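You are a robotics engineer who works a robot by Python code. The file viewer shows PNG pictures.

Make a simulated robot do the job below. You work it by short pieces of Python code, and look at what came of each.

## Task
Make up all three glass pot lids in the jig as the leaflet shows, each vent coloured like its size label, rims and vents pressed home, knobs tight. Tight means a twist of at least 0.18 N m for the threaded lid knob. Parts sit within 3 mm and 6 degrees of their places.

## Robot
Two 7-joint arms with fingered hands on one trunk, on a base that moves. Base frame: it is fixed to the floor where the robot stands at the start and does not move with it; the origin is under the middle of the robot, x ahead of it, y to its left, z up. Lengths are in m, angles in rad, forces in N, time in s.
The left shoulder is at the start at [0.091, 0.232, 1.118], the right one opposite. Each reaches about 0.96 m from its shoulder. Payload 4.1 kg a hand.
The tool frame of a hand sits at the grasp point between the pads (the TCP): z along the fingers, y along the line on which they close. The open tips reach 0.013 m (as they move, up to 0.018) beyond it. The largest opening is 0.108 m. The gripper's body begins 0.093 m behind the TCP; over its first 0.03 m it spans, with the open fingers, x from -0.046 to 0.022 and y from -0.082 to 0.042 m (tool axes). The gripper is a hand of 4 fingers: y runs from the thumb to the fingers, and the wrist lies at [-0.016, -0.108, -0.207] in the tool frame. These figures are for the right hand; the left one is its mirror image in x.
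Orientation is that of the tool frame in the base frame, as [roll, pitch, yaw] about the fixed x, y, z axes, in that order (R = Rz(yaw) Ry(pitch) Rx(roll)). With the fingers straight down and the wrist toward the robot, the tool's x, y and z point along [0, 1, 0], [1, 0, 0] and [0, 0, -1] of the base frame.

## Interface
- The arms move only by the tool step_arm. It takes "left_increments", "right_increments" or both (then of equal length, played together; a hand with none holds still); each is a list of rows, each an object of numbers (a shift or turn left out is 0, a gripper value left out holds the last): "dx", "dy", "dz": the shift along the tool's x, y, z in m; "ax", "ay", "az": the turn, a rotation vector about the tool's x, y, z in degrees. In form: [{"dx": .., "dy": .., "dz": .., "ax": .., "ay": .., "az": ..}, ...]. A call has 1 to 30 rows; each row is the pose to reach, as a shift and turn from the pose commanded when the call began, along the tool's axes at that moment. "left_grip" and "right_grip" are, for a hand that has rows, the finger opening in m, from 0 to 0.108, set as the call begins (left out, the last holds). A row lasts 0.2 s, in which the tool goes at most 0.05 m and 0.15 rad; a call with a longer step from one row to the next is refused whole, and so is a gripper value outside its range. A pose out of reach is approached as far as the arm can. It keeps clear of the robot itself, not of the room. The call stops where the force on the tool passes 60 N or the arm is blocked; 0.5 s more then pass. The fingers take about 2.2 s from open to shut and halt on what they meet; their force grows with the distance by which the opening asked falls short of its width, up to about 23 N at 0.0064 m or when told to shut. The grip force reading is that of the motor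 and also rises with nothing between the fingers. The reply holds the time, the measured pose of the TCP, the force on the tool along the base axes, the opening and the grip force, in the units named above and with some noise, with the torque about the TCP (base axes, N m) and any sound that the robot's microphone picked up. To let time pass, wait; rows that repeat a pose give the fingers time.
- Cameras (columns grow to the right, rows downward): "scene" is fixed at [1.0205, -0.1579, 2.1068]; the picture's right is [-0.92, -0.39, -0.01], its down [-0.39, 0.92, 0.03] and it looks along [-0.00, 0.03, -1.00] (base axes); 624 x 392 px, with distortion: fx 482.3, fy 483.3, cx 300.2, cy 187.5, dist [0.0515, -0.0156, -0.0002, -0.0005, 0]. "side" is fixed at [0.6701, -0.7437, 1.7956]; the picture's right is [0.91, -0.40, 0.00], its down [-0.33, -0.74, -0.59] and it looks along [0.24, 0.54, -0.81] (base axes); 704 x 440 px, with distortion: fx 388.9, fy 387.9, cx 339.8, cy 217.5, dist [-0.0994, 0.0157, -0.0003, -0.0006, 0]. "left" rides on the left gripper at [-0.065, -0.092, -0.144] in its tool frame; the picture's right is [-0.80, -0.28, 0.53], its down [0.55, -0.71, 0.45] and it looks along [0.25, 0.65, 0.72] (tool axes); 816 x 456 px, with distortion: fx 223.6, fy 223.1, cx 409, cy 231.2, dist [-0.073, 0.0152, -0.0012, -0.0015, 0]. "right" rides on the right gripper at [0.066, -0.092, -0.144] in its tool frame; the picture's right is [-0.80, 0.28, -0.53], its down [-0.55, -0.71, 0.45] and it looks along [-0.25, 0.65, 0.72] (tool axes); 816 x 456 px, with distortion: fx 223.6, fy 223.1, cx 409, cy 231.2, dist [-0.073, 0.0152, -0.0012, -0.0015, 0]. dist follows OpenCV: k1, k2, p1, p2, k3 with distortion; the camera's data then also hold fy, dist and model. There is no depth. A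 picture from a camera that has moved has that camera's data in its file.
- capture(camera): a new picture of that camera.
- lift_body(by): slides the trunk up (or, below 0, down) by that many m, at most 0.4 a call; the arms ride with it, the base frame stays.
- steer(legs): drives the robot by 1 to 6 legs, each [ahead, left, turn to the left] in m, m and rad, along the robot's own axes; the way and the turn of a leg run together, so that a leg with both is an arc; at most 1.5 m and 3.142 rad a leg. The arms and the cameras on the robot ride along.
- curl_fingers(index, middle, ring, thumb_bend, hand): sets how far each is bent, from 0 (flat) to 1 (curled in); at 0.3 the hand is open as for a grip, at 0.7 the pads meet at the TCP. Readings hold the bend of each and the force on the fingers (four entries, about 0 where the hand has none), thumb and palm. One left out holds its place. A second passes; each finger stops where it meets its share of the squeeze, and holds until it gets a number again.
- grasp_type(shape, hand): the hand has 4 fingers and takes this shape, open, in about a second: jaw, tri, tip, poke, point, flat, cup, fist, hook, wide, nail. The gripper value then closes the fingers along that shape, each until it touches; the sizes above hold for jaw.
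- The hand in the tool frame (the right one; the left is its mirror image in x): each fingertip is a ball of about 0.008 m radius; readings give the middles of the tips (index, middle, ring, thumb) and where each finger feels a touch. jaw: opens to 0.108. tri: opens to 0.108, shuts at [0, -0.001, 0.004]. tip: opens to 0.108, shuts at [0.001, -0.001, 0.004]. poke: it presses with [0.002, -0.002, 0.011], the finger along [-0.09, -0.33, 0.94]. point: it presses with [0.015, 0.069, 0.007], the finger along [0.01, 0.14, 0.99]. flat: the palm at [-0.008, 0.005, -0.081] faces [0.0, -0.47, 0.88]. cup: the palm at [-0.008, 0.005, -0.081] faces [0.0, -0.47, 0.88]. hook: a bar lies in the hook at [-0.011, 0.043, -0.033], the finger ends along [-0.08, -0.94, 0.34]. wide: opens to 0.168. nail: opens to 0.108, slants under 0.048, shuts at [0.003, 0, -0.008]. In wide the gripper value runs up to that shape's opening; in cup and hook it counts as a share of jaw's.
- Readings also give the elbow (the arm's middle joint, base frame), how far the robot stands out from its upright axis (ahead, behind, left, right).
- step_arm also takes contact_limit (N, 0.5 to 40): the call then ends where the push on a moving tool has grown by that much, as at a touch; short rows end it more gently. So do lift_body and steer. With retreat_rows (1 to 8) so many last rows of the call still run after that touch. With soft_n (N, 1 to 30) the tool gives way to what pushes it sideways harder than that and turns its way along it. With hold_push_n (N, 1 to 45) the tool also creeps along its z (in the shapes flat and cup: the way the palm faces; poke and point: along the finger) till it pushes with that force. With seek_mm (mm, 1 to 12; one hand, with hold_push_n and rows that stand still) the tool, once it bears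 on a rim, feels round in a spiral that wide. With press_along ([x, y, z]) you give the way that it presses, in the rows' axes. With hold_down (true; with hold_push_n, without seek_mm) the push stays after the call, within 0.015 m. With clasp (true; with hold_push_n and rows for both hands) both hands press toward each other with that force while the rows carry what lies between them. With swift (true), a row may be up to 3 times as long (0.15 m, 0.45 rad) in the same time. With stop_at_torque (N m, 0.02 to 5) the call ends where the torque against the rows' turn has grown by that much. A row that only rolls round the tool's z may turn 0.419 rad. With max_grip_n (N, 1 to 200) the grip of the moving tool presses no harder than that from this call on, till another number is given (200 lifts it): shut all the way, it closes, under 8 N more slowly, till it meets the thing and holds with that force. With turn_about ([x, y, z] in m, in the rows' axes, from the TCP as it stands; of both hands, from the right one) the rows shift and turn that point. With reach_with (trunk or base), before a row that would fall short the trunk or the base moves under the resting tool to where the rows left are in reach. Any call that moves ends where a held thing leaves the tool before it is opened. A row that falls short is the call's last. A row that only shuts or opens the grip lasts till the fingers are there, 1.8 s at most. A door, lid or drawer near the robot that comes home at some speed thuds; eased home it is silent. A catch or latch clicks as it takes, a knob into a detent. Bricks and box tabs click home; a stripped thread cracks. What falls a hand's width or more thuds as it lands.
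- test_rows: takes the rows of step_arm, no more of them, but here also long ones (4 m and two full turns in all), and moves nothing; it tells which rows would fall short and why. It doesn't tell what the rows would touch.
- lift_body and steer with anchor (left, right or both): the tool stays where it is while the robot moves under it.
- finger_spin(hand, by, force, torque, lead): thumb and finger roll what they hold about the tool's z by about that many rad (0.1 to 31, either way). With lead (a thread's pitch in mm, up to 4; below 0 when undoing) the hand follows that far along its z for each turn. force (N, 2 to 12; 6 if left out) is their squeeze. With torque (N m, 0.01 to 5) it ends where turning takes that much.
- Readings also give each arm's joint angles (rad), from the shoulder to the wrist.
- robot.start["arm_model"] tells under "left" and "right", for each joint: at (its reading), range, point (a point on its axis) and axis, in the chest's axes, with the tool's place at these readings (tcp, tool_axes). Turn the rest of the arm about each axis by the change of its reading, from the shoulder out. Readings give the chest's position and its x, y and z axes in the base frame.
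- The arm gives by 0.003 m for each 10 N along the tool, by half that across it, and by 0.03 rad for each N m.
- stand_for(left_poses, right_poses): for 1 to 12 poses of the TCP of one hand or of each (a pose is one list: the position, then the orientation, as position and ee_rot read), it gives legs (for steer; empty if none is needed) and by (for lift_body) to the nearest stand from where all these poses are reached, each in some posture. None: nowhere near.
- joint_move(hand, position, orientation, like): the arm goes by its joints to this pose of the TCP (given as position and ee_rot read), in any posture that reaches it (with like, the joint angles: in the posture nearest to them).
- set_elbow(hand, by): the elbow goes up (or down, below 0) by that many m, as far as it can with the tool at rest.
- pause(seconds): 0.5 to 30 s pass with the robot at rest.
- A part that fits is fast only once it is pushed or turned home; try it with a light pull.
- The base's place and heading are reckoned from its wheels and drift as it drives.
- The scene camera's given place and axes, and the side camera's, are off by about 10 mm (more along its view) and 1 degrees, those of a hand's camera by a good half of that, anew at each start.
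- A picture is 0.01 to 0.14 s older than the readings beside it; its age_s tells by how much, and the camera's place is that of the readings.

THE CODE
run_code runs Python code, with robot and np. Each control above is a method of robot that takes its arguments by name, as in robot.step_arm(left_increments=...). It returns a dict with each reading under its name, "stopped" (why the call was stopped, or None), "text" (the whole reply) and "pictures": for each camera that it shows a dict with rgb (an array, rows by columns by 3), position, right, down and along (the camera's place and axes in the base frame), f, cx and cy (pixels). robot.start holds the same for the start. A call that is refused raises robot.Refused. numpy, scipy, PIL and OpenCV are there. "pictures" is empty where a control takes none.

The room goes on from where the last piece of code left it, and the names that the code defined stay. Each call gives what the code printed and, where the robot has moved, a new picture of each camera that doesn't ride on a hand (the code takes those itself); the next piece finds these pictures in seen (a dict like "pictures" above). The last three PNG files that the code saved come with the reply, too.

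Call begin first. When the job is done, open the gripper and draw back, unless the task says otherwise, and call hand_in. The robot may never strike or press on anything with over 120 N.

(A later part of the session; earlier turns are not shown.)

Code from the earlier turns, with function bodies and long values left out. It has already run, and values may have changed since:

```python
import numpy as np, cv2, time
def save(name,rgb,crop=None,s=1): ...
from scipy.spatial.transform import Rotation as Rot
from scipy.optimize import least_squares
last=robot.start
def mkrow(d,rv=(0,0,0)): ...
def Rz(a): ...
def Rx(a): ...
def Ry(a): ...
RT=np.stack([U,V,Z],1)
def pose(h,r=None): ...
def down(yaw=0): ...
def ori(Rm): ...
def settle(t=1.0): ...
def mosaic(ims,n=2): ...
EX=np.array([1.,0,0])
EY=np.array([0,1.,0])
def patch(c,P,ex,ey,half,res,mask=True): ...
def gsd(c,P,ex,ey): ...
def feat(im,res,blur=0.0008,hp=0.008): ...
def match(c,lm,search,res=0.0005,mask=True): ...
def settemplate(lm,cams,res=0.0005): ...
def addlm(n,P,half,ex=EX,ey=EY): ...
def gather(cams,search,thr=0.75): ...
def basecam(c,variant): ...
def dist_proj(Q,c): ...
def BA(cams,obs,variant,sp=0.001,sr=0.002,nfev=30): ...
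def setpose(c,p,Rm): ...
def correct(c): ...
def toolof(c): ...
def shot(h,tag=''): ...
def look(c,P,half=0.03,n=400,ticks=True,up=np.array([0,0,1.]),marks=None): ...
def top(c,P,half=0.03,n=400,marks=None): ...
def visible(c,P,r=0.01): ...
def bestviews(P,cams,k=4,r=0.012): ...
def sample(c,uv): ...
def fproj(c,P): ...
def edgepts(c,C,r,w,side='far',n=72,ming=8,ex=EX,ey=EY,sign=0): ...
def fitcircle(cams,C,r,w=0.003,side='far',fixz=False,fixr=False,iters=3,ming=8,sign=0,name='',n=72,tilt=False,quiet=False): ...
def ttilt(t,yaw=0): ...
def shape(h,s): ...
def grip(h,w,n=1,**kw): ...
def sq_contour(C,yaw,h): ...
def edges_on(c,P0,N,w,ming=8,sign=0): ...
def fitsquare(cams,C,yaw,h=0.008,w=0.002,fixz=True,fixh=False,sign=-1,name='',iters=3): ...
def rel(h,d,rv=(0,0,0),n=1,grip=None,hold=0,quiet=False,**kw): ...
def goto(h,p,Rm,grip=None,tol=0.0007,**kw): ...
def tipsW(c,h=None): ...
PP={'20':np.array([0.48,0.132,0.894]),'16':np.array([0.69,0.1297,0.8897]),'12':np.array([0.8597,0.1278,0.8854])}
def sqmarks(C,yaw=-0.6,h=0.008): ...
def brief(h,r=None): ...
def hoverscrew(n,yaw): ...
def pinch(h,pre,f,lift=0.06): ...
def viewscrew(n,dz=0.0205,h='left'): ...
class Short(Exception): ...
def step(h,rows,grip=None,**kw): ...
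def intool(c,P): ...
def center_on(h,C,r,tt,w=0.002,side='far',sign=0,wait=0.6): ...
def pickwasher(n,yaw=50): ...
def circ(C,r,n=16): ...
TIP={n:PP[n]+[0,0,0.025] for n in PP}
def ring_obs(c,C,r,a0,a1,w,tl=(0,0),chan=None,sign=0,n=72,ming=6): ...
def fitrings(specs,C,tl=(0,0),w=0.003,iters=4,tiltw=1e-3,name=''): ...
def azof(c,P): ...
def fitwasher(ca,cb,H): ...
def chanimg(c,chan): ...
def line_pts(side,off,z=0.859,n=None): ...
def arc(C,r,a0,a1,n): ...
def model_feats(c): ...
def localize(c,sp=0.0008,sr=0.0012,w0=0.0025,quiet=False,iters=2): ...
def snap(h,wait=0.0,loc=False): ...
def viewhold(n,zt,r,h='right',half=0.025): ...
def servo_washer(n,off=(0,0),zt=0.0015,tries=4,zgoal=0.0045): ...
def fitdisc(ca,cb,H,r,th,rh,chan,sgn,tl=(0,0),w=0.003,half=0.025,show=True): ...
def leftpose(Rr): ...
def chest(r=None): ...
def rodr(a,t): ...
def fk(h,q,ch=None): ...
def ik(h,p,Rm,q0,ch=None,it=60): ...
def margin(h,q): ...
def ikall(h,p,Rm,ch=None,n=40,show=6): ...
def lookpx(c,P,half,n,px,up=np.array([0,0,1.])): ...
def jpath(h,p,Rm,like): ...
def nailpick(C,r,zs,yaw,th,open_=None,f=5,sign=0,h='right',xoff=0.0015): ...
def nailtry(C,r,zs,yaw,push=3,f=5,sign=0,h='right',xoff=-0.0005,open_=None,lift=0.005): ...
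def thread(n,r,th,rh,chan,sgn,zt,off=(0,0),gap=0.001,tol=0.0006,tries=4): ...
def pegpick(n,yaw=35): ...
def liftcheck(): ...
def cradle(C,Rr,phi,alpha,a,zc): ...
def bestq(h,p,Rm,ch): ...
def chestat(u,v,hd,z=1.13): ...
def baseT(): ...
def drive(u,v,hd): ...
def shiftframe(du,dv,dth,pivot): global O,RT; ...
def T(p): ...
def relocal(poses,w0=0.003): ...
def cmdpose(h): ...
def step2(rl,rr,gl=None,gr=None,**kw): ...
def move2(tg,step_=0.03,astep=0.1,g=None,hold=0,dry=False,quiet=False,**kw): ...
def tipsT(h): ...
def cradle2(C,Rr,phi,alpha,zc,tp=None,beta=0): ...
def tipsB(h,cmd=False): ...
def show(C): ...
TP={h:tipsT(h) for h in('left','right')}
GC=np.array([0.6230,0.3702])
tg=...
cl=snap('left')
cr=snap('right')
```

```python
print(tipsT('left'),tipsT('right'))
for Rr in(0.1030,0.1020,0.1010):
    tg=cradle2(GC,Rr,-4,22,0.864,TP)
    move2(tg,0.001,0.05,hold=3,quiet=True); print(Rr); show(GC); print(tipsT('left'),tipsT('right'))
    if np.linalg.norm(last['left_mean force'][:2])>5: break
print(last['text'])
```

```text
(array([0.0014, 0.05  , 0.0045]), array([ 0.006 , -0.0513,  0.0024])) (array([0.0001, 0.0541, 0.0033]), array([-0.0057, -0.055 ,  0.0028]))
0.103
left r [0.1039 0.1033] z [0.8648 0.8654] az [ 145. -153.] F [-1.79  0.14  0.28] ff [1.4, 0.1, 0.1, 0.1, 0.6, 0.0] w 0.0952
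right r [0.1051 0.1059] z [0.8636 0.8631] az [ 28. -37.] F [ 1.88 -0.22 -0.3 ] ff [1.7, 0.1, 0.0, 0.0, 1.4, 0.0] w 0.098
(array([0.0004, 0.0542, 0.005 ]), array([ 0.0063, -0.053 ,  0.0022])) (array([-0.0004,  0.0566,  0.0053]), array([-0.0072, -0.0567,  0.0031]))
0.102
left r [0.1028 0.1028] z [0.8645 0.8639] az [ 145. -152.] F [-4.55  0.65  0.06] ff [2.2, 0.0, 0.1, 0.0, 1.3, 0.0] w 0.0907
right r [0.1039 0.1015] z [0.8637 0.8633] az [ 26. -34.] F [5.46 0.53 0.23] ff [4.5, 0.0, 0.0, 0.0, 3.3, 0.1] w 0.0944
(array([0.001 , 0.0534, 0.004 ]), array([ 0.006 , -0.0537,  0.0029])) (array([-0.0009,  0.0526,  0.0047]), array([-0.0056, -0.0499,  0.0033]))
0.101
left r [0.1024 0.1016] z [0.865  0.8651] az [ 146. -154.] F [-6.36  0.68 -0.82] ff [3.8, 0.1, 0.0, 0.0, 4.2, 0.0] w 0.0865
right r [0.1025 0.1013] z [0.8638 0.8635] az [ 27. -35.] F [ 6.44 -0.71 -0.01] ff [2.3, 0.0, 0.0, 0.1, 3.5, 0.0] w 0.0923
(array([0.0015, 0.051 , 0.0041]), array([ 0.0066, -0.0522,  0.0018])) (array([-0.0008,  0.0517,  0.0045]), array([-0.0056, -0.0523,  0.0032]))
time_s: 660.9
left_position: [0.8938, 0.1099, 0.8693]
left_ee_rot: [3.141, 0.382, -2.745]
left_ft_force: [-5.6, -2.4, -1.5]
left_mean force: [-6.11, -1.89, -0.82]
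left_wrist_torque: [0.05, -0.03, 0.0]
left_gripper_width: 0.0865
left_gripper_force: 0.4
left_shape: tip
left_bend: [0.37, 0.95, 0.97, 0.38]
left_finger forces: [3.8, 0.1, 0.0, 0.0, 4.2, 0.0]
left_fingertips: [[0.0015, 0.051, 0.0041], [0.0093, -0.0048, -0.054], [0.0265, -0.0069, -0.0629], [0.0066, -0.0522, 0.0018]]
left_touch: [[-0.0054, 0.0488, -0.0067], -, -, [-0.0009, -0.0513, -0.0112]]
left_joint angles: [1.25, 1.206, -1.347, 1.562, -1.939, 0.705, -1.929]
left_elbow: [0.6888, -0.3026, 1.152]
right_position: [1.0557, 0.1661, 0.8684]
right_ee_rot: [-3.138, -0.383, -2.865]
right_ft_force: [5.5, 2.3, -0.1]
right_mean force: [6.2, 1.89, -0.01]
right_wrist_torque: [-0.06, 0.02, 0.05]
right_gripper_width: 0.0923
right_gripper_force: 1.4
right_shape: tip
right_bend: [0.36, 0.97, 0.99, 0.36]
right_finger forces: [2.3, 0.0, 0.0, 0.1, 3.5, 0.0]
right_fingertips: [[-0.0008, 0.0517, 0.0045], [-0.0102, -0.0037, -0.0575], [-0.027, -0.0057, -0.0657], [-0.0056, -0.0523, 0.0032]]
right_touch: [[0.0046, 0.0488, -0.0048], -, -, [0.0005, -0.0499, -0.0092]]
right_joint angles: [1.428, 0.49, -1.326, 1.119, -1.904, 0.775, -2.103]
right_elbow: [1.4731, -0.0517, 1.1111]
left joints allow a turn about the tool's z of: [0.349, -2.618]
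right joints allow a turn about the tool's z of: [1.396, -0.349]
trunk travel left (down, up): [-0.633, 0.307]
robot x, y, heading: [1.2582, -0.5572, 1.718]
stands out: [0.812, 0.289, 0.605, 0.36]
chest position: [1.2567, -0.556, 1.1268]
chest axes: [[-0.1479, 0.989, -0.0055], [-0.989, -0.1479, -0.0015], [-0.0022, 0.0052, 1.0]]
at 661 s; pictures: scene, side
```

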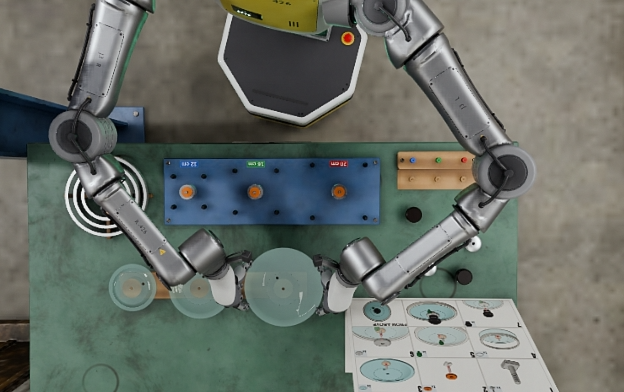

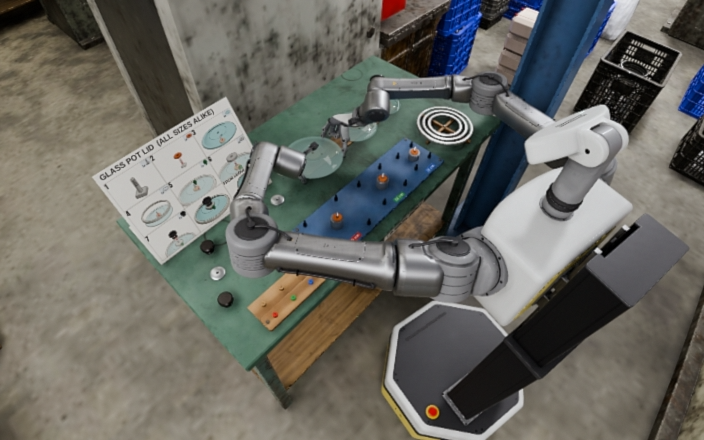

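```python
for i in range(8):
    settle(0.5)
    print(last['time_s'],[ (h[0],last[h+'_gripper_width'],last[h+'_gripper_force'],round(tipsT(h)[0][1],4),round(tipsT(h)[1][1],4),last[h+'_finger forces'][0],last[h+'_finger forces'][4],(RT.T@np.array(last[h+'_mean force'])).round(1).tolist()) for h in('left','right')])
cl=snap('left');cr=snap('right')
print(fitcircle([cl,cr],[*GC,0.879],0.099,0.003,'far',fixz=False,fixr=True,ming=4,n=144,tilt=True))
```

```text
661.4 [('l', 0.0829, 0.0, np.float64(0.0503), np.float64(-0.0531), 3.0, 4.0, [-5.5, 0.1, -0.8]), ('r', 0.0939, 0.4, np.float64(0.0538), np.float64(-0.0541), 1.5, 3.5, [5.6, -0.5, 0.0])]
661.9 [('l', 0.084, 1.5, np.float64(0.0515), np.float64(-0.0512), 3.3, 4.3, [-5.2, 0.5, -0.7]), ('r', 0.094, 0.5, np.float64(0.0538), np.float64(-0.0541), 1.8, 3.6, [5.5, -0.9, 0.2])]
662.4 [('l', 0.0862, 1.2, np.float64(0.0515), np.float64(-0.0512), 3.2, 4.0, [-5.1, 0.3, -0.6]), ('r', 0.094, 0.2, np.float64(0.0538), np.float64(-0.0541), 1.7, 3.5, [5.6, -0.3, 0.2])]
663.0 [('l', 0.0907, 0.9, np.float64(0.0537), np.float64(-0.054), 2.4, 3.0, [-5.4, 0.6, -0.4]), ('r', 0.094, 0.8, np.float64(0.0538), np.float64(-0.0541), 1.7, 3.1, [5.0, -0.2, 0.4])]
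663.5 [('l', 0.0934, 0.9, np.float64(0.0537), np.float64(-0.0548), 2.1, 3.0, [-5.1, 0.7, -0.5]), ('r', 0.0941, 0.5, np.float64(0.0553), np.float64(-0.0541), 1.8, 3.2, [5.5, -0.6, 0.0])]
664.0 [('l', 0.0896, 0.5, np.float64(0.0537), np.float64(-0.0543), 2.0, 2.6, [-5.1, 1.0, -0.7]), ('r', 0.0941, 0.7, np.float64(0.0553), np.float64(-0.0541), 1.8, 2.8, [4.8, -0.5, 0.2])]
664.5 [('l', 0.0808, 0.6, np.float64(0.0513), np.float64(-0.0509), 3.4, 3.5, [-4.7, 0.8, -0.5]), ('r', 0.0941, 0.5, np.float64(0.0553), np.float64(-0.0546), 1.7, 3.2, [5.4, -0.4, 0.2])]
665.0 [('l', 0.0796, 0.3, np.float64(0.0496), np.float64(-0.0509), 3.5, 3.7, [-4.4, 0.4, -0.2]), ('r', 0.0941, 0.6, np.float64(0.0553), np.float64(-0.0546), 1.6, 3.3, [4.7, -0.8, -0.2])]
 [0.6231 0.3695 0.8802] r 0.0990 views 2 n 227 med 0.29 mm tilt [-0.84  1.86]
(array([0.6231, 0.3695, 0.8802]), np.float64(0.09900000386099289), array([-0.0147,  0.0325]))
at 665 s; pictures: scene, side
```

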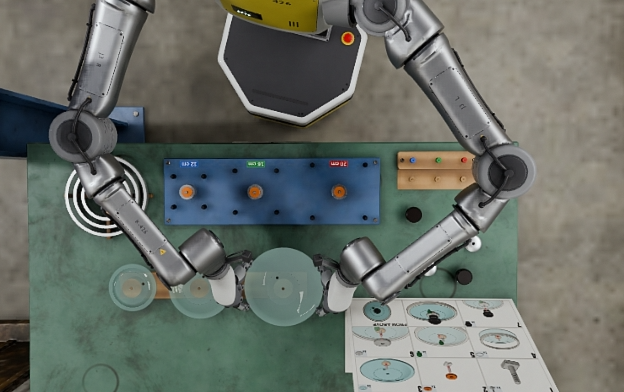

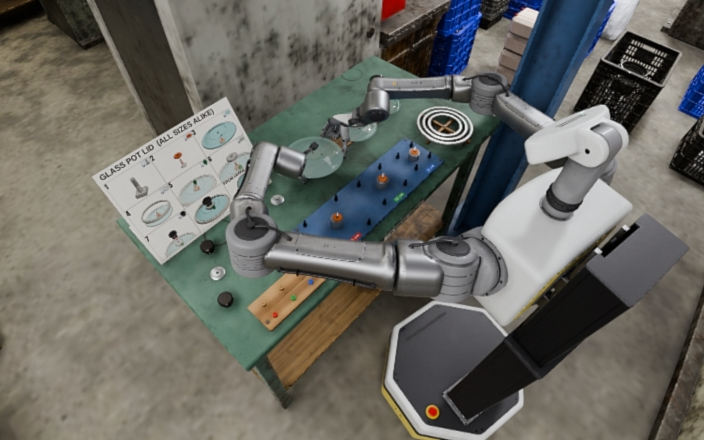

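```python
def watch(n=6,dt=0.5):
    for i in range(n):
        settle(dt)
        print(last['time_s'],*[ '%s w%.4f gf%.1f i%.4f t%.4f ff %.1f %.1f F%s |'%(h[0],last[h+'_gripper_width'],last[h+'_gripper_force'],tipsT(h)[0][1],tipsT(h)[1][1],last[h+'_finger forces'][0],last[h+'_finger forces'][4],(RT.T@np.array(last[h+'_mean force'])).round(1).tolist()) for h in('left','right')])
z=[mkrow((0,0,0))]*2
step2(z,z,max_grip_n=200)
watch(8)
```

```text
666.4 l w0.0810 gf0.4 i0.0517 t-0.0513 ff 3.2 3.3 F[-4.7, 0.5, -0.5] | r w0.0941 gf0.6 i0.0553 t-0.0546 ff 1.9 2.9 F[5.2, -0.4, -0.1] |
666.9 l w0.0857 gf0.5 i0.0497 t-0.0523 ff 4.1 3.7 F[-4.8, 0.6, -0.4] | r w0.0941 gf0.6 i0.0553 t-0.0549 ff 1.9 3.3 F[4.5, -0.8, 0.3] |
667.4 l w0.0856 gf0.1 i0.0497 t-0.0523 ff 4.0 3.6 F[-4.8, 0.9, -0.6] | r w0.0941 gf0.6 i0.0553 t-0.0549 ff 1.8 3.2 F[5.1, -0.9, 0.4] |
667.9 l w0.0856 gf0.5 i0.0497 t-0.0523 ff 4.0 3.6 F[-4.8, 1.1, -0.8] | r w0.0941 gf1.2 i0.0553 t-0.0549 ff 1.8 3.2 F[4.7, -0.8, -0.6] |
668.4 l w0.0856 gf0.4 i0.0497 t-0.0523 ff 4.0 3.7 F[-5.2, 1.0, -0.6] | r w0.0941 gf0.4 i0.0553 t-0.0549 ff 1.8 3.1 F[4.6, -0.6, -0.2] |
669.0 l w0.0856 gf0.6 i0.0497 t-0.0523 ff 3.9 3.6 F[-5.3, 0.6, -0.3] | r w0.0941 gf1.1 i0.0553 t-0.0549 ff 1.7 3.2 F[5.1, -0.9, -0.1] |
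669.5 l w0.0856 gf0.8 i0.0497 t-0.0523 ff 4.0 3.5 F[-4.9, 0.4, -0.5] | r w0.0941 gf0.6 i0.0553 t-0.0549 ff 1.9 3.2 F[4.9, -0.7, 0.1] |
670.0 l w0.0856 gf0.7 i0.0497 t-0.0523 ff 4.0 3.6 F[-4.9, 1.1, -0.6] | r w0.0941 gf0.7 i0.0553 t-0.0549 ff 1.8 3.3 F[4.8, -0.9, -0.6] |
at 670 s; pictures: scene, side
```

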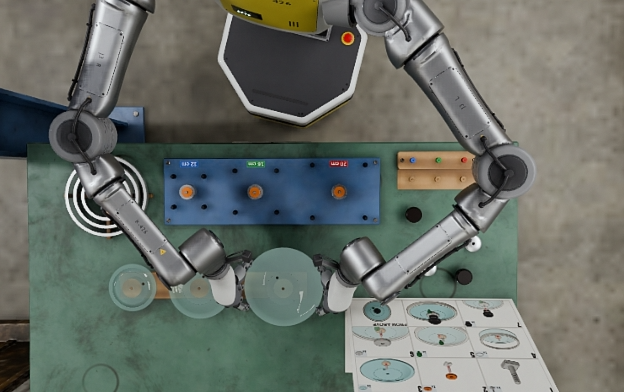

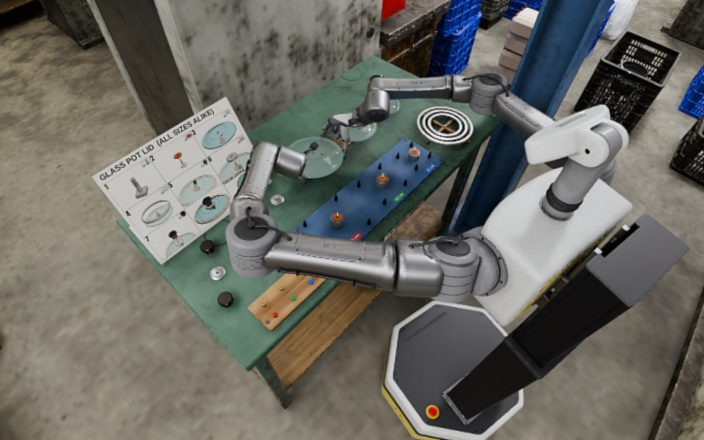

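```python
RR=0.1005
tg=cradle2(GC,RR,-4,22,0.870,TP)
move2(tg,0.002,0.05,hold=3,quiet=True); show(GC)
watch(4)
cl=snap('left');cr=snap('right')
print(fitcircle([cl,cr],[*GC,0.885],0.099,0.004,'far',fixz=False,fixr=True,ming=4,n=144,tilt=True))
save('a.png',mosaic([look(cl,[*GC,0.885],0.13,600),look(cr,[*GC,0.885],0.13,600)]))
```

```text
left r [0.0989 0.1   ] z [0.8706 0.8705] az [ 146. -152.] F [-4.1   0.63 -1.2 ] ff [3.3, 0.1, 0.1, 0.1, 3.6, 0.2] w 0.0852
right r [0.104  0.1034] z [0.8685 0.8682] az [ 28. -36.] F [ 4.52 -0.46 -1.59] ff [2.1, 0.1, 0.1, 0.1, 2.9, 0.0] w 0.0943
671.9 l w0.0852 gf0.4 i0.0497 t-0.0523 ff 3.5 3.6 F[-4.8, 0.7, -1.5] | r w0.0943 gf0.0 i0.0553 t-0.0549 ff 1.9 2.8 F[4.8, -0.4, -1.6] |
672.4 l w0.0852 gf0.5 i0.0497 t-0.0523 ff 3.4 3.5 F[-4.8, 0.4, -1.2] | r w0.0943 gf0.3 i0.0553 t-0.0549 ff 2.0 2.9 F[4.1, -0.7, -1.9] |
672.9 l w0.0852 gf0.4 i0.0497 t-0.0523 ff 3.3 3.6 F[-4.4, 0.4, -1.2] | r w0.0943 gf1.1 i0.0553 t-0.0549 ff 2.0 2.8 F[4.6, -0.3, -1.6] |
673.5 l w0.0852 gf0.5 i0.0497 t-0.0523 ff 3.4 3.6 F[-4.7, 0.5, -1.3] | r w0.0943 gf0.7 i0.0553 t-0.0549 ff 2.0 2.8 F[4.4, -0.1, -1.8] |
 [0.6244 0.3698 0.8852] r 0.0990 views 2 n 236 med 0.35 mm tilt [-1.54  1.99]
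(array([0.6244, 0.3698, 0.8852]), np.float64(0.09899999603248896), array([-0.0269,  0.0347]))
at 673 s; pictures: scene, side, a.png
```

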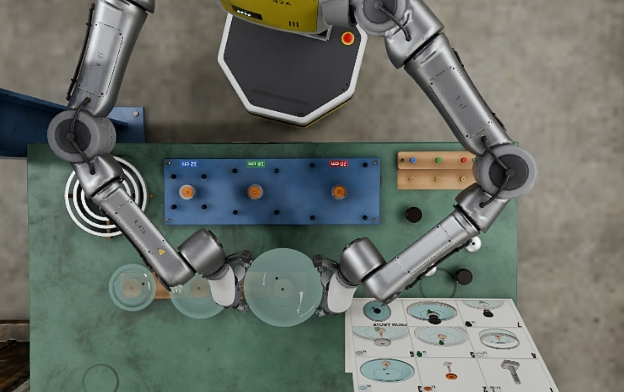

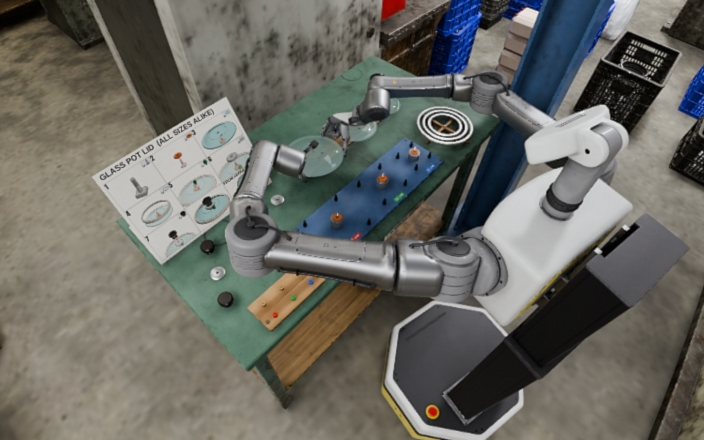

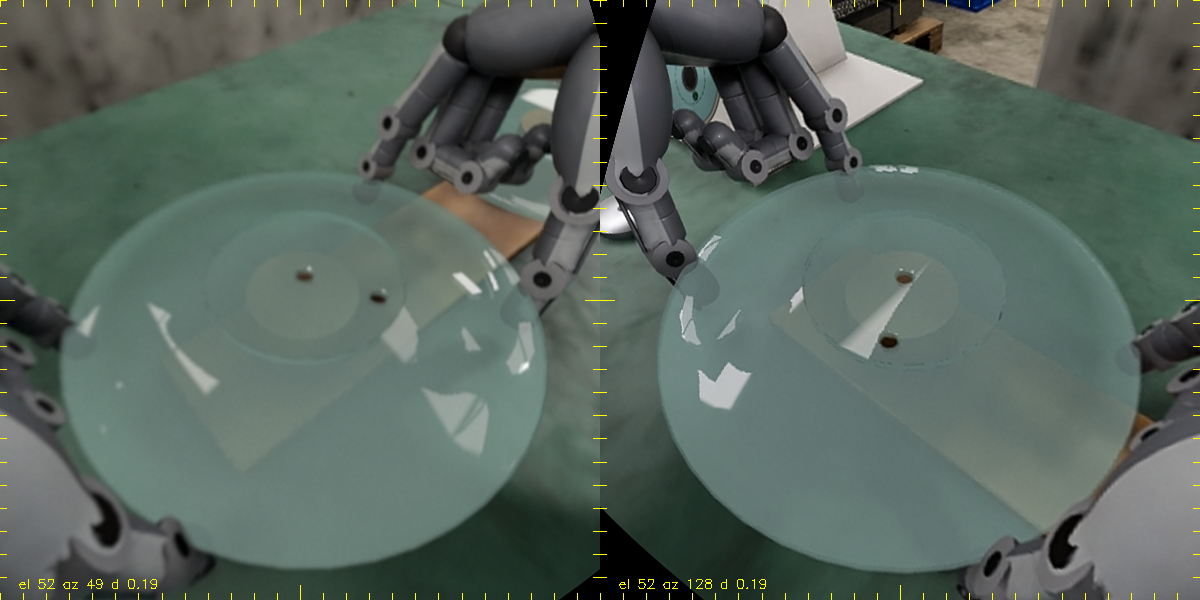

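```python
def fitglass(cams,C,r,th=0.004,w=0.004,tl=(0,0),tilt=True,ming=4,n=180,quiet=False,iters=3,fixz=False,fixr=True):
    """C = centre of the top edge circle"""
    C=np.array(C,float); tl=np.array(tl,float)
    def axes(tl):
        Rm=Rot.from_rotvec([tl[0],tl[1],0]).as_matrix(); return Rm[:,0],Rm[:,1],Rm[:,2]
    for it in range(iters):
        o=[];d=[];wt=[];dz=[]; ex,ey,ez=axes(tl)
        for c in cams:
            for side,off in(('far',0),('near',-th)):
                Pe=edgepts(c,C+ez*off,r,w if it==0 else max(w/2**it,0.0015),side,ming=ming,n=n,ex=ex,ey=ey)
                if len(Pe)<5: continue
                o.append(np.tile(c['position'],(len(Pe),1)));d.append(Pe-c['position']);wt.append(np.full(len(Pe),min(1,0.001/gsd(c,C,EX,EY))));dz.append(np.full(len(Pe),off))
        o=np.vstack(o);d=np.vstack(d);wt=np.concatenate(wt);dz=np.concatenate(dz);z0=C[2];r0=r
        def f(x):
            ez=axes(x[3:5])[2]; Cc=x[:3]+dz[:,None]*ez
            t=((Cc-o)@ez)/(d@ez); P=o+d*t[:,None]
            return np.r_[wt*(np.linalg.norm(P-Cc,axis=1)-x[5]),x[3:5]*(1e-3 if tilt else 1e2),(x[2]-z0)*(1e3 if fixz else 0),(x[5]-r0)*(1e3 if fixr else 0.01)]
        s=least_squares(f,np.r_[C,tl,r],loss='cauchy',f_scale=0.0003,x_scale=1e-3); C=s.x[:3];tl=s.x[3:5];r=s.x[5]
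    if not quiet: print('glass',C,'tilt',np.degrees(tl).round(2),'r %.4f'%r,'n',len(o),'med %.2f'%(1e3*np.median(np.abs(s.fun[:-4]))))
    return C,tl
for cs in([cl],[cr],[cl,cr]): fitglass(cs,[0.6244,0.3698,0.8852],0.099)
RR=0.0995
move2(cradle2(GC,RR,-4,22,0.880,TP),0.004,0.05,hold=2,quiet=True); show(GC)
move2(cradle2(GC,RR,-4,22,0.935,TP),0.012,0.05,hold=2,quiet=True); show(GC)
P20=np.array(PP['20'][:2])
move2(cradle2((GC+P20)/2,RR,-4,22,0.935,TP),0.015,0.05,hold=2,dry=True)
move2(cradle2(P20,RR,-4,22,0.935,TP),0.015,0.05,hold=2,dry=True)
cl=snap('left');cr=snap('right')
for cs in([cl],[cr],[cl,cr]): fitglass(cs,[0.6244,0.3698,0.950],0.099)
```

```text
glass [0.624  0.3689 0.8851] tilt [-1.66  1.73] r 0.0990 n 187 med 0.31
glass [0.6242 0.3701 0.885 ] tilt [-1.31  2.02] r 0.0990 n 186 med 0.18
glass [0.624  0.3697 0.8853] tilt [-1.63  1.71] r 0.0990 n 367 med 0.39
left r [0.1015 0.0997] z [0.8807 0.8805] az [ 146. -153.] F [-6.27  1.14 -1.29] ff [4.7, 0.1, 0.1, 0.1, 4.5, 0.1] w 0.0852
right r [0.1048 0.1016] z [0.8782 0.8782] az [ 29. -35.] F [ 6.7  -0.77 -1.6 ] ff [2.3, 0.0, 0.1, 0.0, 4.5, 0.0] w 0.0943
left r [0.0999 0.0994] z [0.9337 0.9326] az [ 146. -153.] F [-7.36  0.94 -1.16] ff [4.9, 0.0, 0.0, 0.0, 4.1, 0.0] w 0.0851
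right r [0.1046 0.1018] z [0.9327 0.934 ] az [ 27. -35.] F [ 7.23 -1.01 -1.56] ff [3.8, 0.0, 0.0, 0.0, 5.1, 0.0] w 0.095
every row is in reach
left fingertips at the last pose, as now bent (base frame): [[0.859, 0.019, 0.935], [0.855, -0.042, 0.985], [0.838, -0.053, 0.986], [0.895, -0.076, 0.935]]
right fingertips at the last pose, as now bent (base frame): [[1.019, 0.079, 0.934], [1.066, 0.034, 0.993], [1.084, 0.037, 0.994], [1.052, -0.022, 0.935]]
every row is in reach
left fingertips at the last pose, as now bent (base frame): [[0.841, -0.119, 0.935], [0.836, -0.179, 0.985], [0.819, -0.191, 0.986], [0.876, -0.214, 0.935]]
right fingertips at the last pose, as now bent (base frame): [[1.0, -0.059, 0.934], [1.047, -0.104, 0.993], [1.065, -0.101, 0.994], [1.033, -0.16, 0.935]]
glass [0.6232 0.3703 0.9501] tilt [-1.81  0.46] r 0.0990 n 188 med 0.29
glass [0.6236 0.3702 0.9493] tilt [-1.74  0.91] r 0.0990 n 187 med 0.23
glass [0.6234 0.3701 0.9498] tilt [-1.85  0.54] r 0.0990 n 372 med 0.26
at 676 s; pictures: scene, side
```

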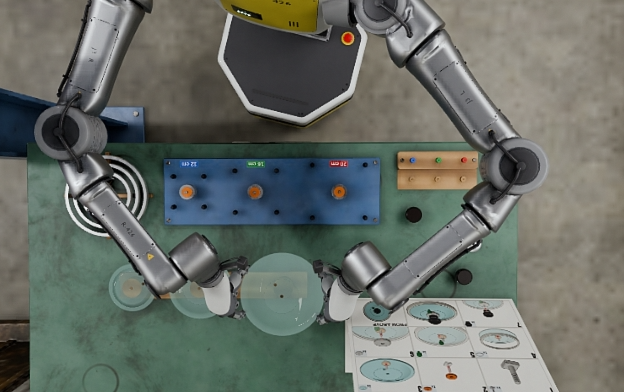

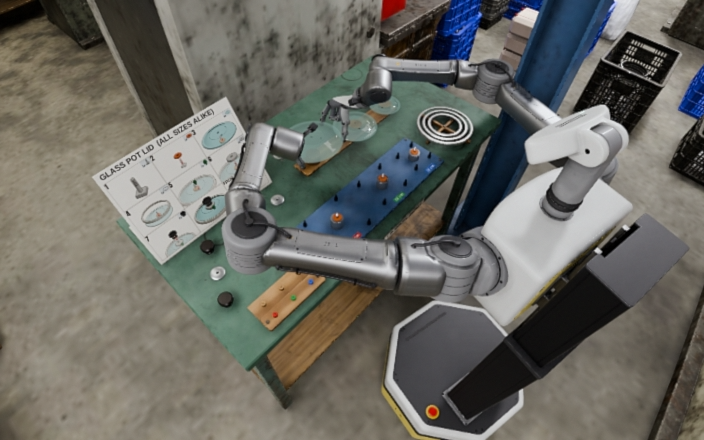

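```python
for k in(1/3,2/3,1):
    Ck=GC+(P20-GC)*k
    move2(cradle2(Ck,RR,-4+2*k,22,0.935,TP),0.012,0.05,hold=2,quiet=True); show(Ck)
    if np.linalg.norm(last['left_mean force'][:2])<3.5: print('low squeeze');break
settle(0.5)
cl=snap('left',loc=True);cr=snap('right',loc=True)
for cs in([cl],[cr],[cl,cr]): Cg,tl=fitglass(cs,[*P20,0.950],0.099,tl=np.radians([-1.8,0.5]))
tip=np.array(TIP['20'])
save('a.png',mosaic([look(cl,[*P20,0.93],0.12,600),look(cr,[*P20,0.93],0.12,600)]))
print(TIP)
```

```text
left r [0.1001 0.099 ] z [0.9354 0.9344] az [ 146. -153.] F [-8.65  0.69 -1.33] ff [5.0, 0.1, 0.0, 0.1, 4.8, 0.0] w 0.085
right r [0.1035 0.1007] z [0.9337 0.9337] az [ 28. -35.] F [ 8.3  -0.89 -2.01] ff [4.2, 0.1, 0.0, 0.0, 3.9, 0.1] w 0.0938
left r [0.1003 0.0994] z [0.9336 0.9325] az [ 147. -152.] F [-9.99  0.57 -1.63] ff [5.1, 0.0, 0.1, 0.0, 7.0, 0.0] w 0.0849
right r [0.1035 0.1002] z [0.9338 0.9357] az [ 28. -34.] F [ 9.84 -0.85 -1.09] ff [3.8, 0.0, 0.0, 0.1, 6.3, 0.0] w 0.0942
left r [0.1009 0.1003] z [0.9362 0.9351] az [ 148. -151.] F [-9.28  0.59 -1.01] ff [5.6, 0.1, 0.1, 0.0, 5.2, 0.1] w 0.0849
right r [0.1027 0.0991] z [0.9335 0.9338] az [ 30. -32.] F [ 9.72 -0.95 -2.09] ff [6.0, 0.0, 0.1, 0.0, 7.4, 0.0] w 0.0937
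loc left dp [ 0.2  0.7 -0.3] dr [0.05 0.02 0.07] n 176 inl 100
loc right dp [ 0.8 -0.2  0.2] dr [-0.01 -0.02  0.06] n 172 inl 97
glass [0.4804 0.1319 0.9508] tilt [-2.95  0.47] r 0.0990 n 182 med 0.27
glass [0.4808 0.1318 0.9516] tilt [-3.81  0.24] r 0.0990 n 173 med 0.42
glass [0.4807 0.1319 0.9503] tilt [-2.68  0.19] r 0.0990 n 358 med 0.35
{'20': array([0.48 , 0.132, 0.919]), '16': array([0.69  , 0.1297, 0.9147]), '12': array([0.8597, 0.1278, 0.9104])}
at 684 s; pictures: scene, side, a.png
```

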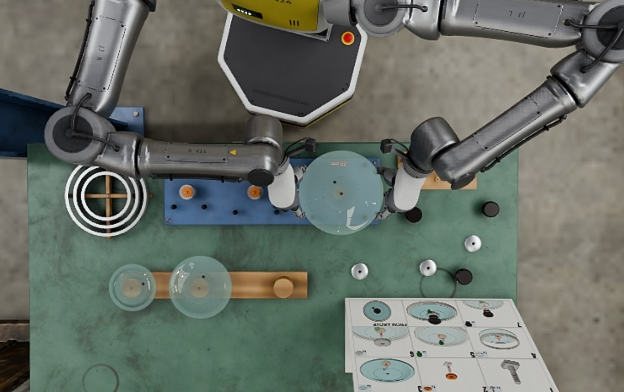

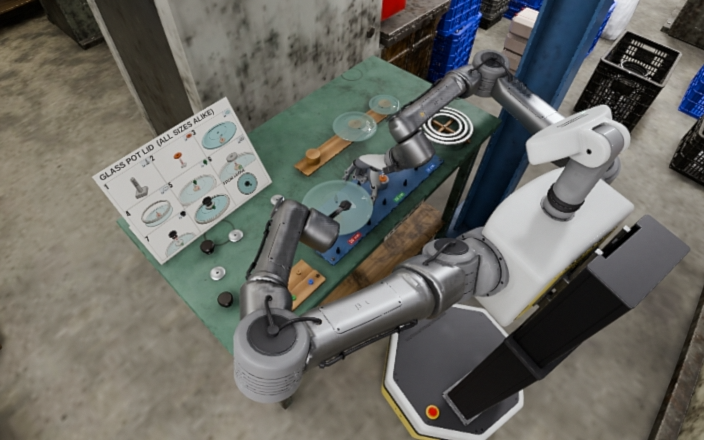

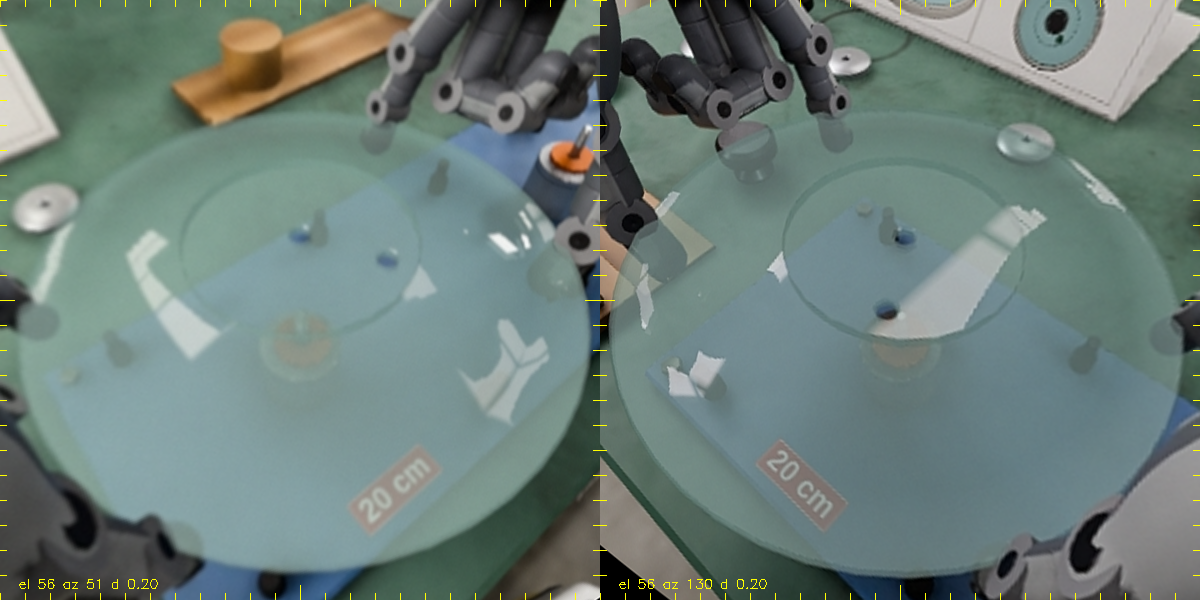

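```python
def rigid2(d=(0,0,0),rv=(0,0,0),about=None,dR=0.0,step_=0.01,hold=2,**kw):
    cur={h:cmdpose(h) for h in('left','right')}
    mid=(cur['left'][0]+cur['right'][0])/2
    if about is None: about=mid
    Q=Rot.from_rotvec(np.radians(rv)).as_matrix(); tg={}
    for h in cur:
        p,Rm=cur[h]; e=p-mid; e/=np.linalg.norm(e)
        tg[h]=(np.array(about)+Q@(p+e*dR-about)+np.array(d,float),Q@Rm)
    return move2(tg,step_,0.04,hold=hold,quiet=True,**kw)
rigid2((-0.0005,0,-0.038),(2.5,0,0),about=Cg,dR=0.0008,step_=0.008); show(P20)
cl=snap('left',loc=True);cr=snap('right',loc=True)
for cs in([cl],[cr],[cl,cr]): Cg,tl=fitglass(cs,[*P20,0.912],0.099)
save('a.png',mosaic([look(cl,tip+[0,0,0.002],0.025,600,marks=[tip]),look(cr,tip+[0,0,0.002],0.025,600,marks=[tip])]))
```

```text
left r [0.1001 0.0999] z [0.9008 0.8953] az [ 149. -151.] F [-8.01  0.62 -1.5 ] ff [5.1, 0.1, 0.0, 0.0, 4.1, 0.0] w 0.0848
right r [0.1034 0.1019] z [0.8977 0.8936] az [ 30. -33.] F [ 7.49 -0.76 -1.67] ff [2.6, 0.0, 0.1, 0.0, 4.3, 0.1] w 0.0894
loc left dp [-0.2 -0.5  0.3] dr [0.01 0.02 0.06] n 146 inl 66
loc right dp [ 0.2 -0.2  0.3] dr [0.01 0.03 0.07] n 137 inl 95
glass [0.4799 0.1303 0.9145] tilt [-0.27  0.58] r 0.0990 n 188 med 0.25
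glass [0.4808 0.1307 0.914 ] tilt [0.05 1.16] r 0.0990 n 183 med 0.20
glass [0.4804 0.1304 0.9143] tilt [-0.02  0.71] r 0.0990 n 368 med 0.28
at 686 s; pictures: scene, side, a.png
```

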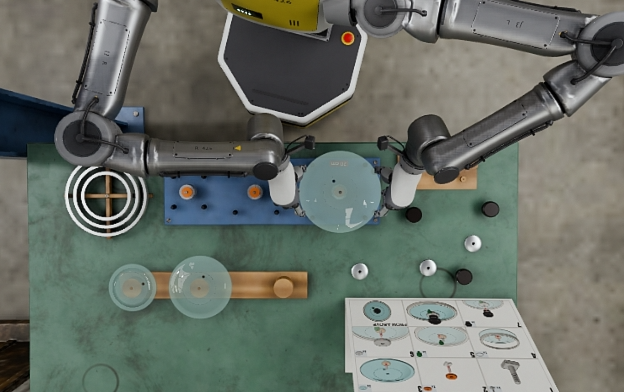

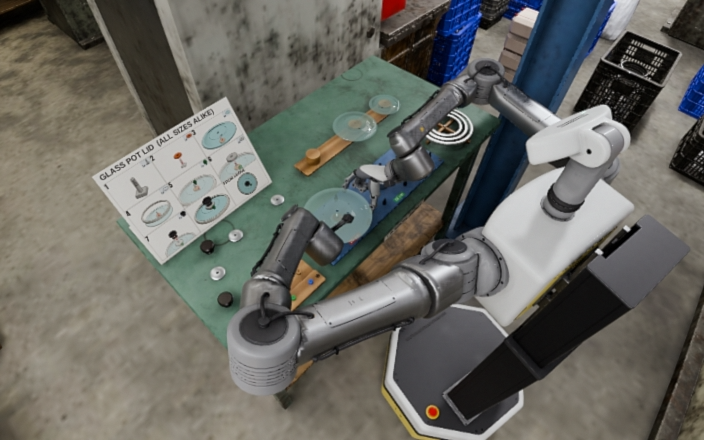

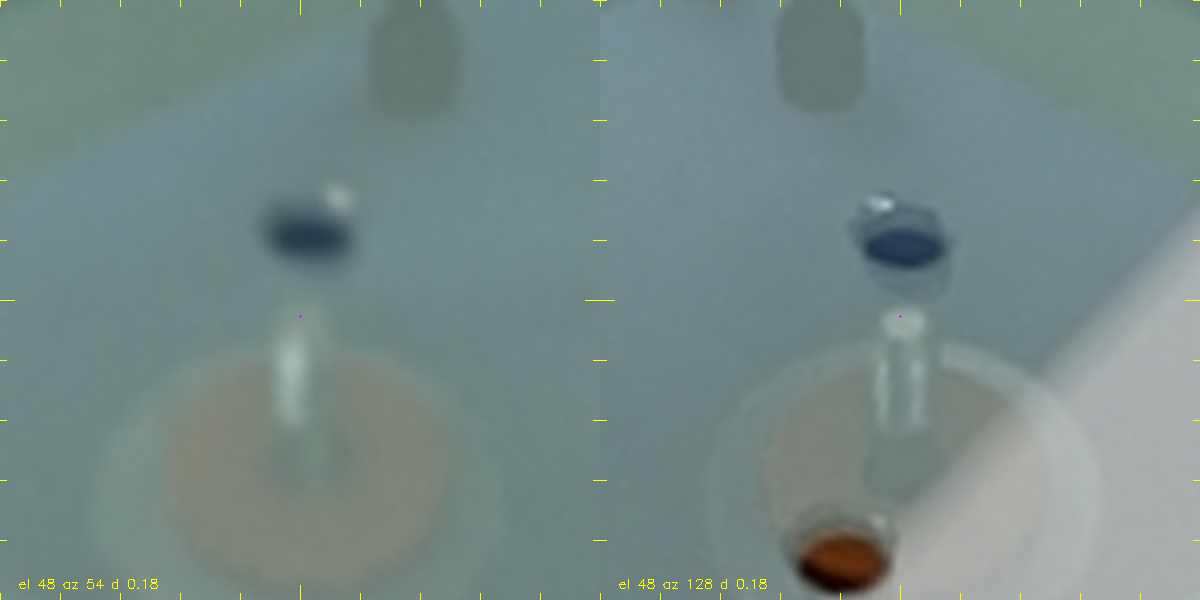

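```python
r=rigid2((0,0.0003,-0.016),step_=0.002,contact_limit=2.5); show(P20)
cl=snap('left',loc=True);cr=snap('right',loc=True)
Cg,tl=fitglass([cl,cr],[*P20,0.9143-0.016],0.099)
save('a.png',mosaic([look(cl,tip+[0,0,-0.004],0.025,600,marks=[tip]),look(cr,tip+[0,0,-0.004],0.025,600,marks=[tip])]))
```

```text
left t 687.6 p [0.3939 0.1347 0.898 ] ori [  2.55 -22.35   0.85] F [-6.4  0.  -1.5] T [-0.01 -0.04  0.01] w 0.0847 gf 0.6 stop stopped in row 4 (left hand): the force on the tool changed by as much as was asked; the commanded pose now li
right t 687.6 p [0.5666 0.1304 0.8975] ori [ 2.67 22.17 -4.31] F [ 5.8 -0.1 -1.7] T [ 0.04  0.04 -0.06] w 0.0936 gf 6.1 stop stopped in row 4 (left hand): the force on the tool changed by as much as was asked; the commanded pose now li
left r [0.1023 0.1015] z [0.8962 0.8907] az [ 149. -152.] F [-6.41  0.03 -1.5 ] ff [4.2, 0.1, 0.0, 0.0, 3.4, 0.0] w 0.0847
right r [0.1024 0.101 ] z [0.8943 0.8899] az [ 29. -31.] F [ 5.83 -0.11 -1.7 ] ff [4.5, 0.0, 0.1, 0.1, 4.5, 0.0] w 0.0936
loc left dp [ 0.3 -0.2 -0.1] dr [ 0.02 -0.    0.06] n 138 inl 74
loc right dp [ 0.2 -0.4 -0.2] dr [-0.01 -0.01  0.04] n 148 inl 92
glass [0.4799 0.1307 0.904 ] tilt [-1.71 -1.92] r 0.0990 n 298 med 0.45
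at 688 s; pictures: scene, side, a.png
```

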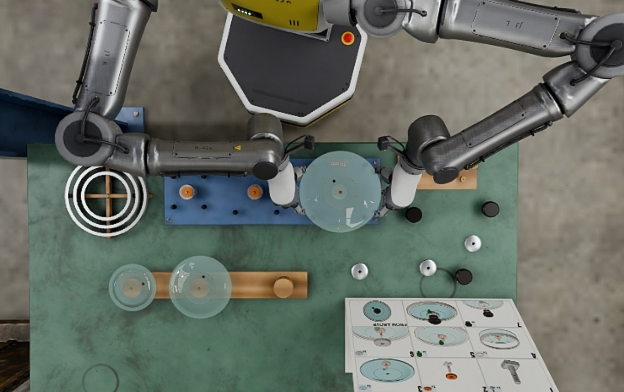

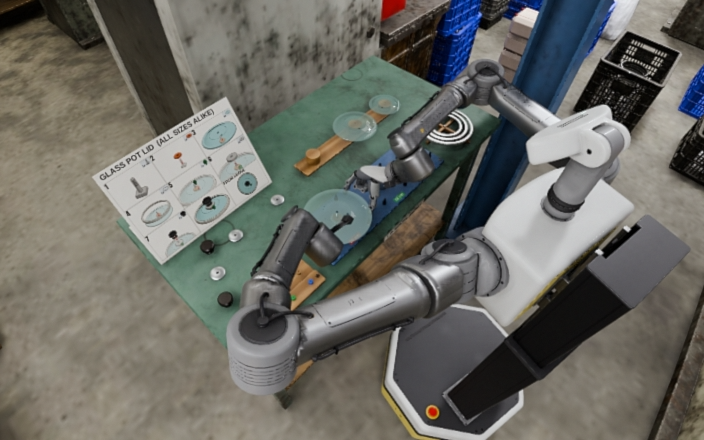

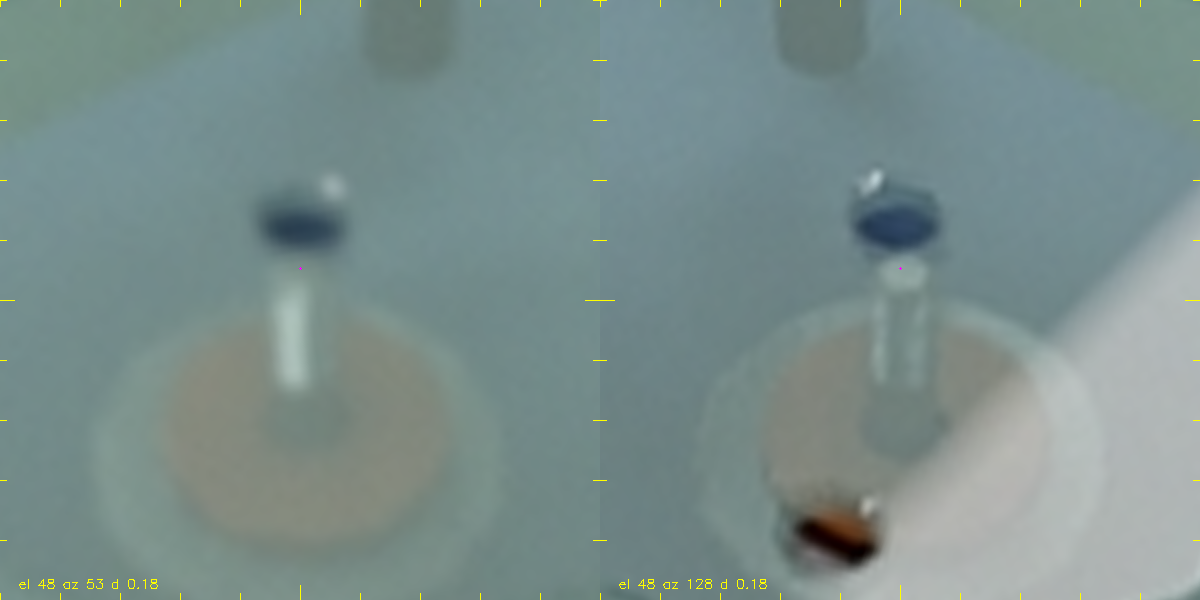

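```python
def Fz2(): return sum(last[h+'_mean force'][2] for h in('left','right'))
rigid2((0.0006,0,-0.005),step_=0.002,hold=3); show(P20); print(Fz2())
if Fz2()<-2:
    rigid2((0,0,-0.005),step_=0.002,hold=3); show(P20); print(Fz2())
cl=snap('left',loc=True);cr=snap('right',loc=True)
Cg,tl=fitglass([cl,cr],[*P20,tipsB('left')[[0,3],2].mean()/2+tipsB('right')[[0,3],2].mean()/2+0.017],0.099)
save('a.png',mosaic([look(cl,tip+[0,0,-0.004],0.025,600,marks=[tip]),look(cr,tip+[0,0,-0.004],0.025,600,marks=[tip])]))
```

```text
left r [0.099  0.0989] z [0.8907 0.8852] az [ 148. -151.] F [-7.02  0.62 -0.95] ff [4.3, 0.0, 0.0, 0.1, 4.5, 0.0] w 0.0847
right r [0.1055 0.1025] z [0.8894 0.8837] az [ 30. -33.] F [ 6.98 -0.33 -1.5 ] ff [2.0, 0.1, 0.0, 0.0, 4.2, 0.0] w 0.093
-2.45
left r [0.0988 0.0981] z [0.8869 0.8813] az [ 148. -151.] F [-7.64  0.42 -1.39] ff [3.9, 0.0, 0.0, 0.1, 5.2, 0.1] w 0.0847
right r [0.1058 0.1035] z [0.8822 0.8775] az [ 29. -34.] F [ 7.69 -0.3  -2.07] ff [2.6, 0.0, 0.0, 0.0, 4.2, 0.0] w 0.0938
-3.46
loc left dp [-0.9  0.4  0.3] dr [ 0.03 -0.01  0.09] n 137 inl 74
loc right dp [-0.6  0.5  1. ] dr [0.01 0.04 0.04] n 145 inl 87
glass [0.4817 0.1303 0.8986] tilt [-0.43  0.72] r 0.0990 n 358 med 0.32
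at 690 s; pictures: scene, side, a.png
```

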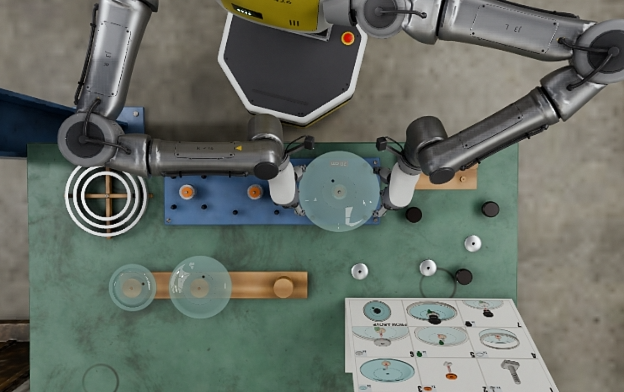

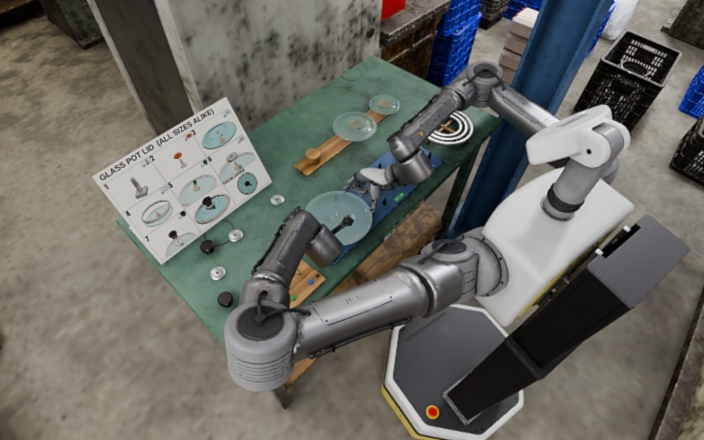

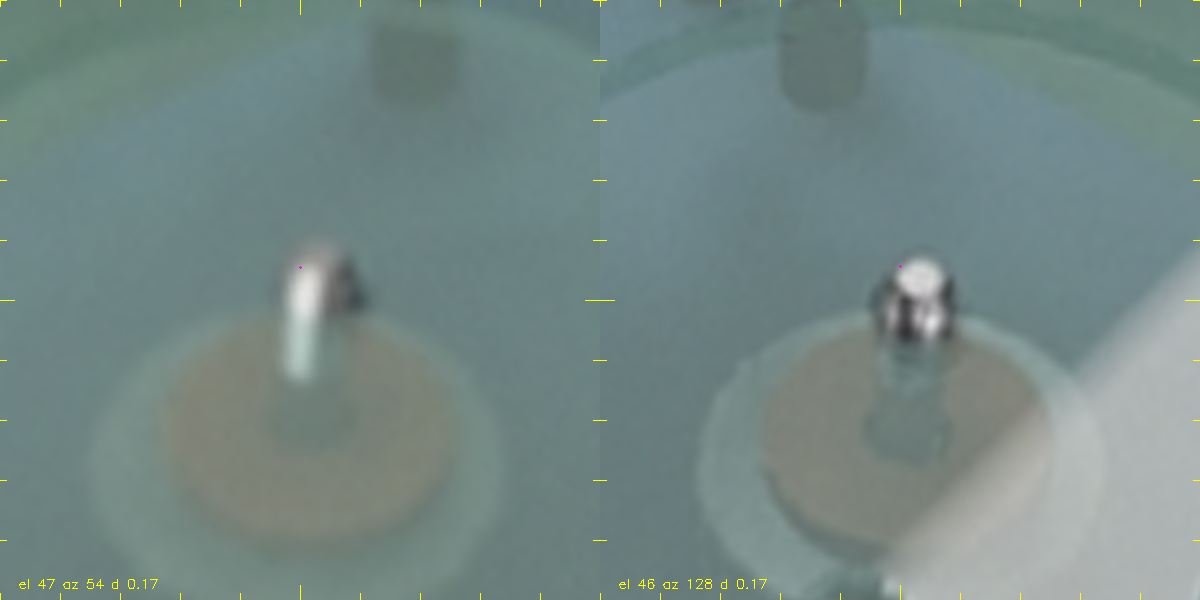

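```python
rigid2((-0.0012,0.0005,-0.007),(-0.8,-0.6,0),about=Cg+[0,0,0.014],step_=0.002,hold=3); show(P20); print(Fz2())
for i in range(4):
    if Fz2()>-1.2: break
    rigid2((0,0,-0.002),step_=0.002,hold=3); show(P20); print(Fz2())
cl=snap('left',loc=True);cr=snap('right',loc=True)
Cg,tl=fitglass([cl,cr],[*P20,0.887],0.099)
save('a.png',mosaic([look(cl,tip+[0,0,-0.01],0.025,600,marks=[tip]),look(cr,tip+[0,0,-0.01],0.025,600,marks=[tip])]))
```

```text
left r [0.0995 0.0987] z [0.8771 0.8727] az [ 149. -151.] F [-6.58  1.2  -1.61] ff [4.4, 0.0, 0.0, 0.0, 4.1, 0.1] w 0.0847
right r [0.1037 0.1031] z [0.8779 0.8745] az [ 30. -33.] F [ 6.34 -0.83 -1.74] ff [1.8, 0.0, 0.0, 0.1, 4.5, 0.1] w 0.0939
-3.35
left r [0.0997 0.0984] z [0.8753 0.8715] az [ 148. -151.] F [-5.41  0.68 -1.58] ff [3.9, 0.0, 0.0, 0.0, 3.7, 0.0] w 0.0846
right r [0.1048 0.1026] z [0.8736 0.8702] az [ 31. -33.] F [ 5.37 -0.8  -1.74] ff [1.6, 0.1, 0.1, 0.1, 4.0, 0.0] w 0.0939
-3.3200000000000003
left r [0.0998 0.0997] z [0.874  0.8695] az [ 149. -152.] F [-5.74  0.7  -0.99] ff [3.5, 0.0, 0.0, 0.1, 5.0, 0.0] w 0.0846
right r [0.1019 0.1021] z [0.8719 0.8683] az [ 30. -35.] F [ 6.05 -0.11 -0.89] ff [2.0, 0.0, 0.0, 0.0, 3.9, 0.0] w 0.0939
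-1.88
left r [0.0996 0.1007] z [0.8737 0.87  ] az [ 148. -151.] F [-7.02  0.68  1.94] ff [3.8, 0.0, 0.0, 0.0, 7.9, 0.0] w 0.0845
right r [0.1019 0.1025] z [0.8713 0.868 ] az [ 30. -35.] F [ 6.34 -0.7   1.67] ff [2.0, 0.0, 0.1, 0.0, 6.6, 0.0] w 0.0939
3.61
loc left dp [0.2 0.3 0. ] dr [ 0.02 -0.    0.02] n 128 inl 67
loc right dp [-0.1  0.3  0.1] dr [-0.    0.03  0.01] n 141 inl 79
glass [0.4803 0.1305 0.8875] tilt [-1.19 -0.09] r 0.0990 n 364 med 0.36
at 696 s; pictures: scene, side, a.png
```

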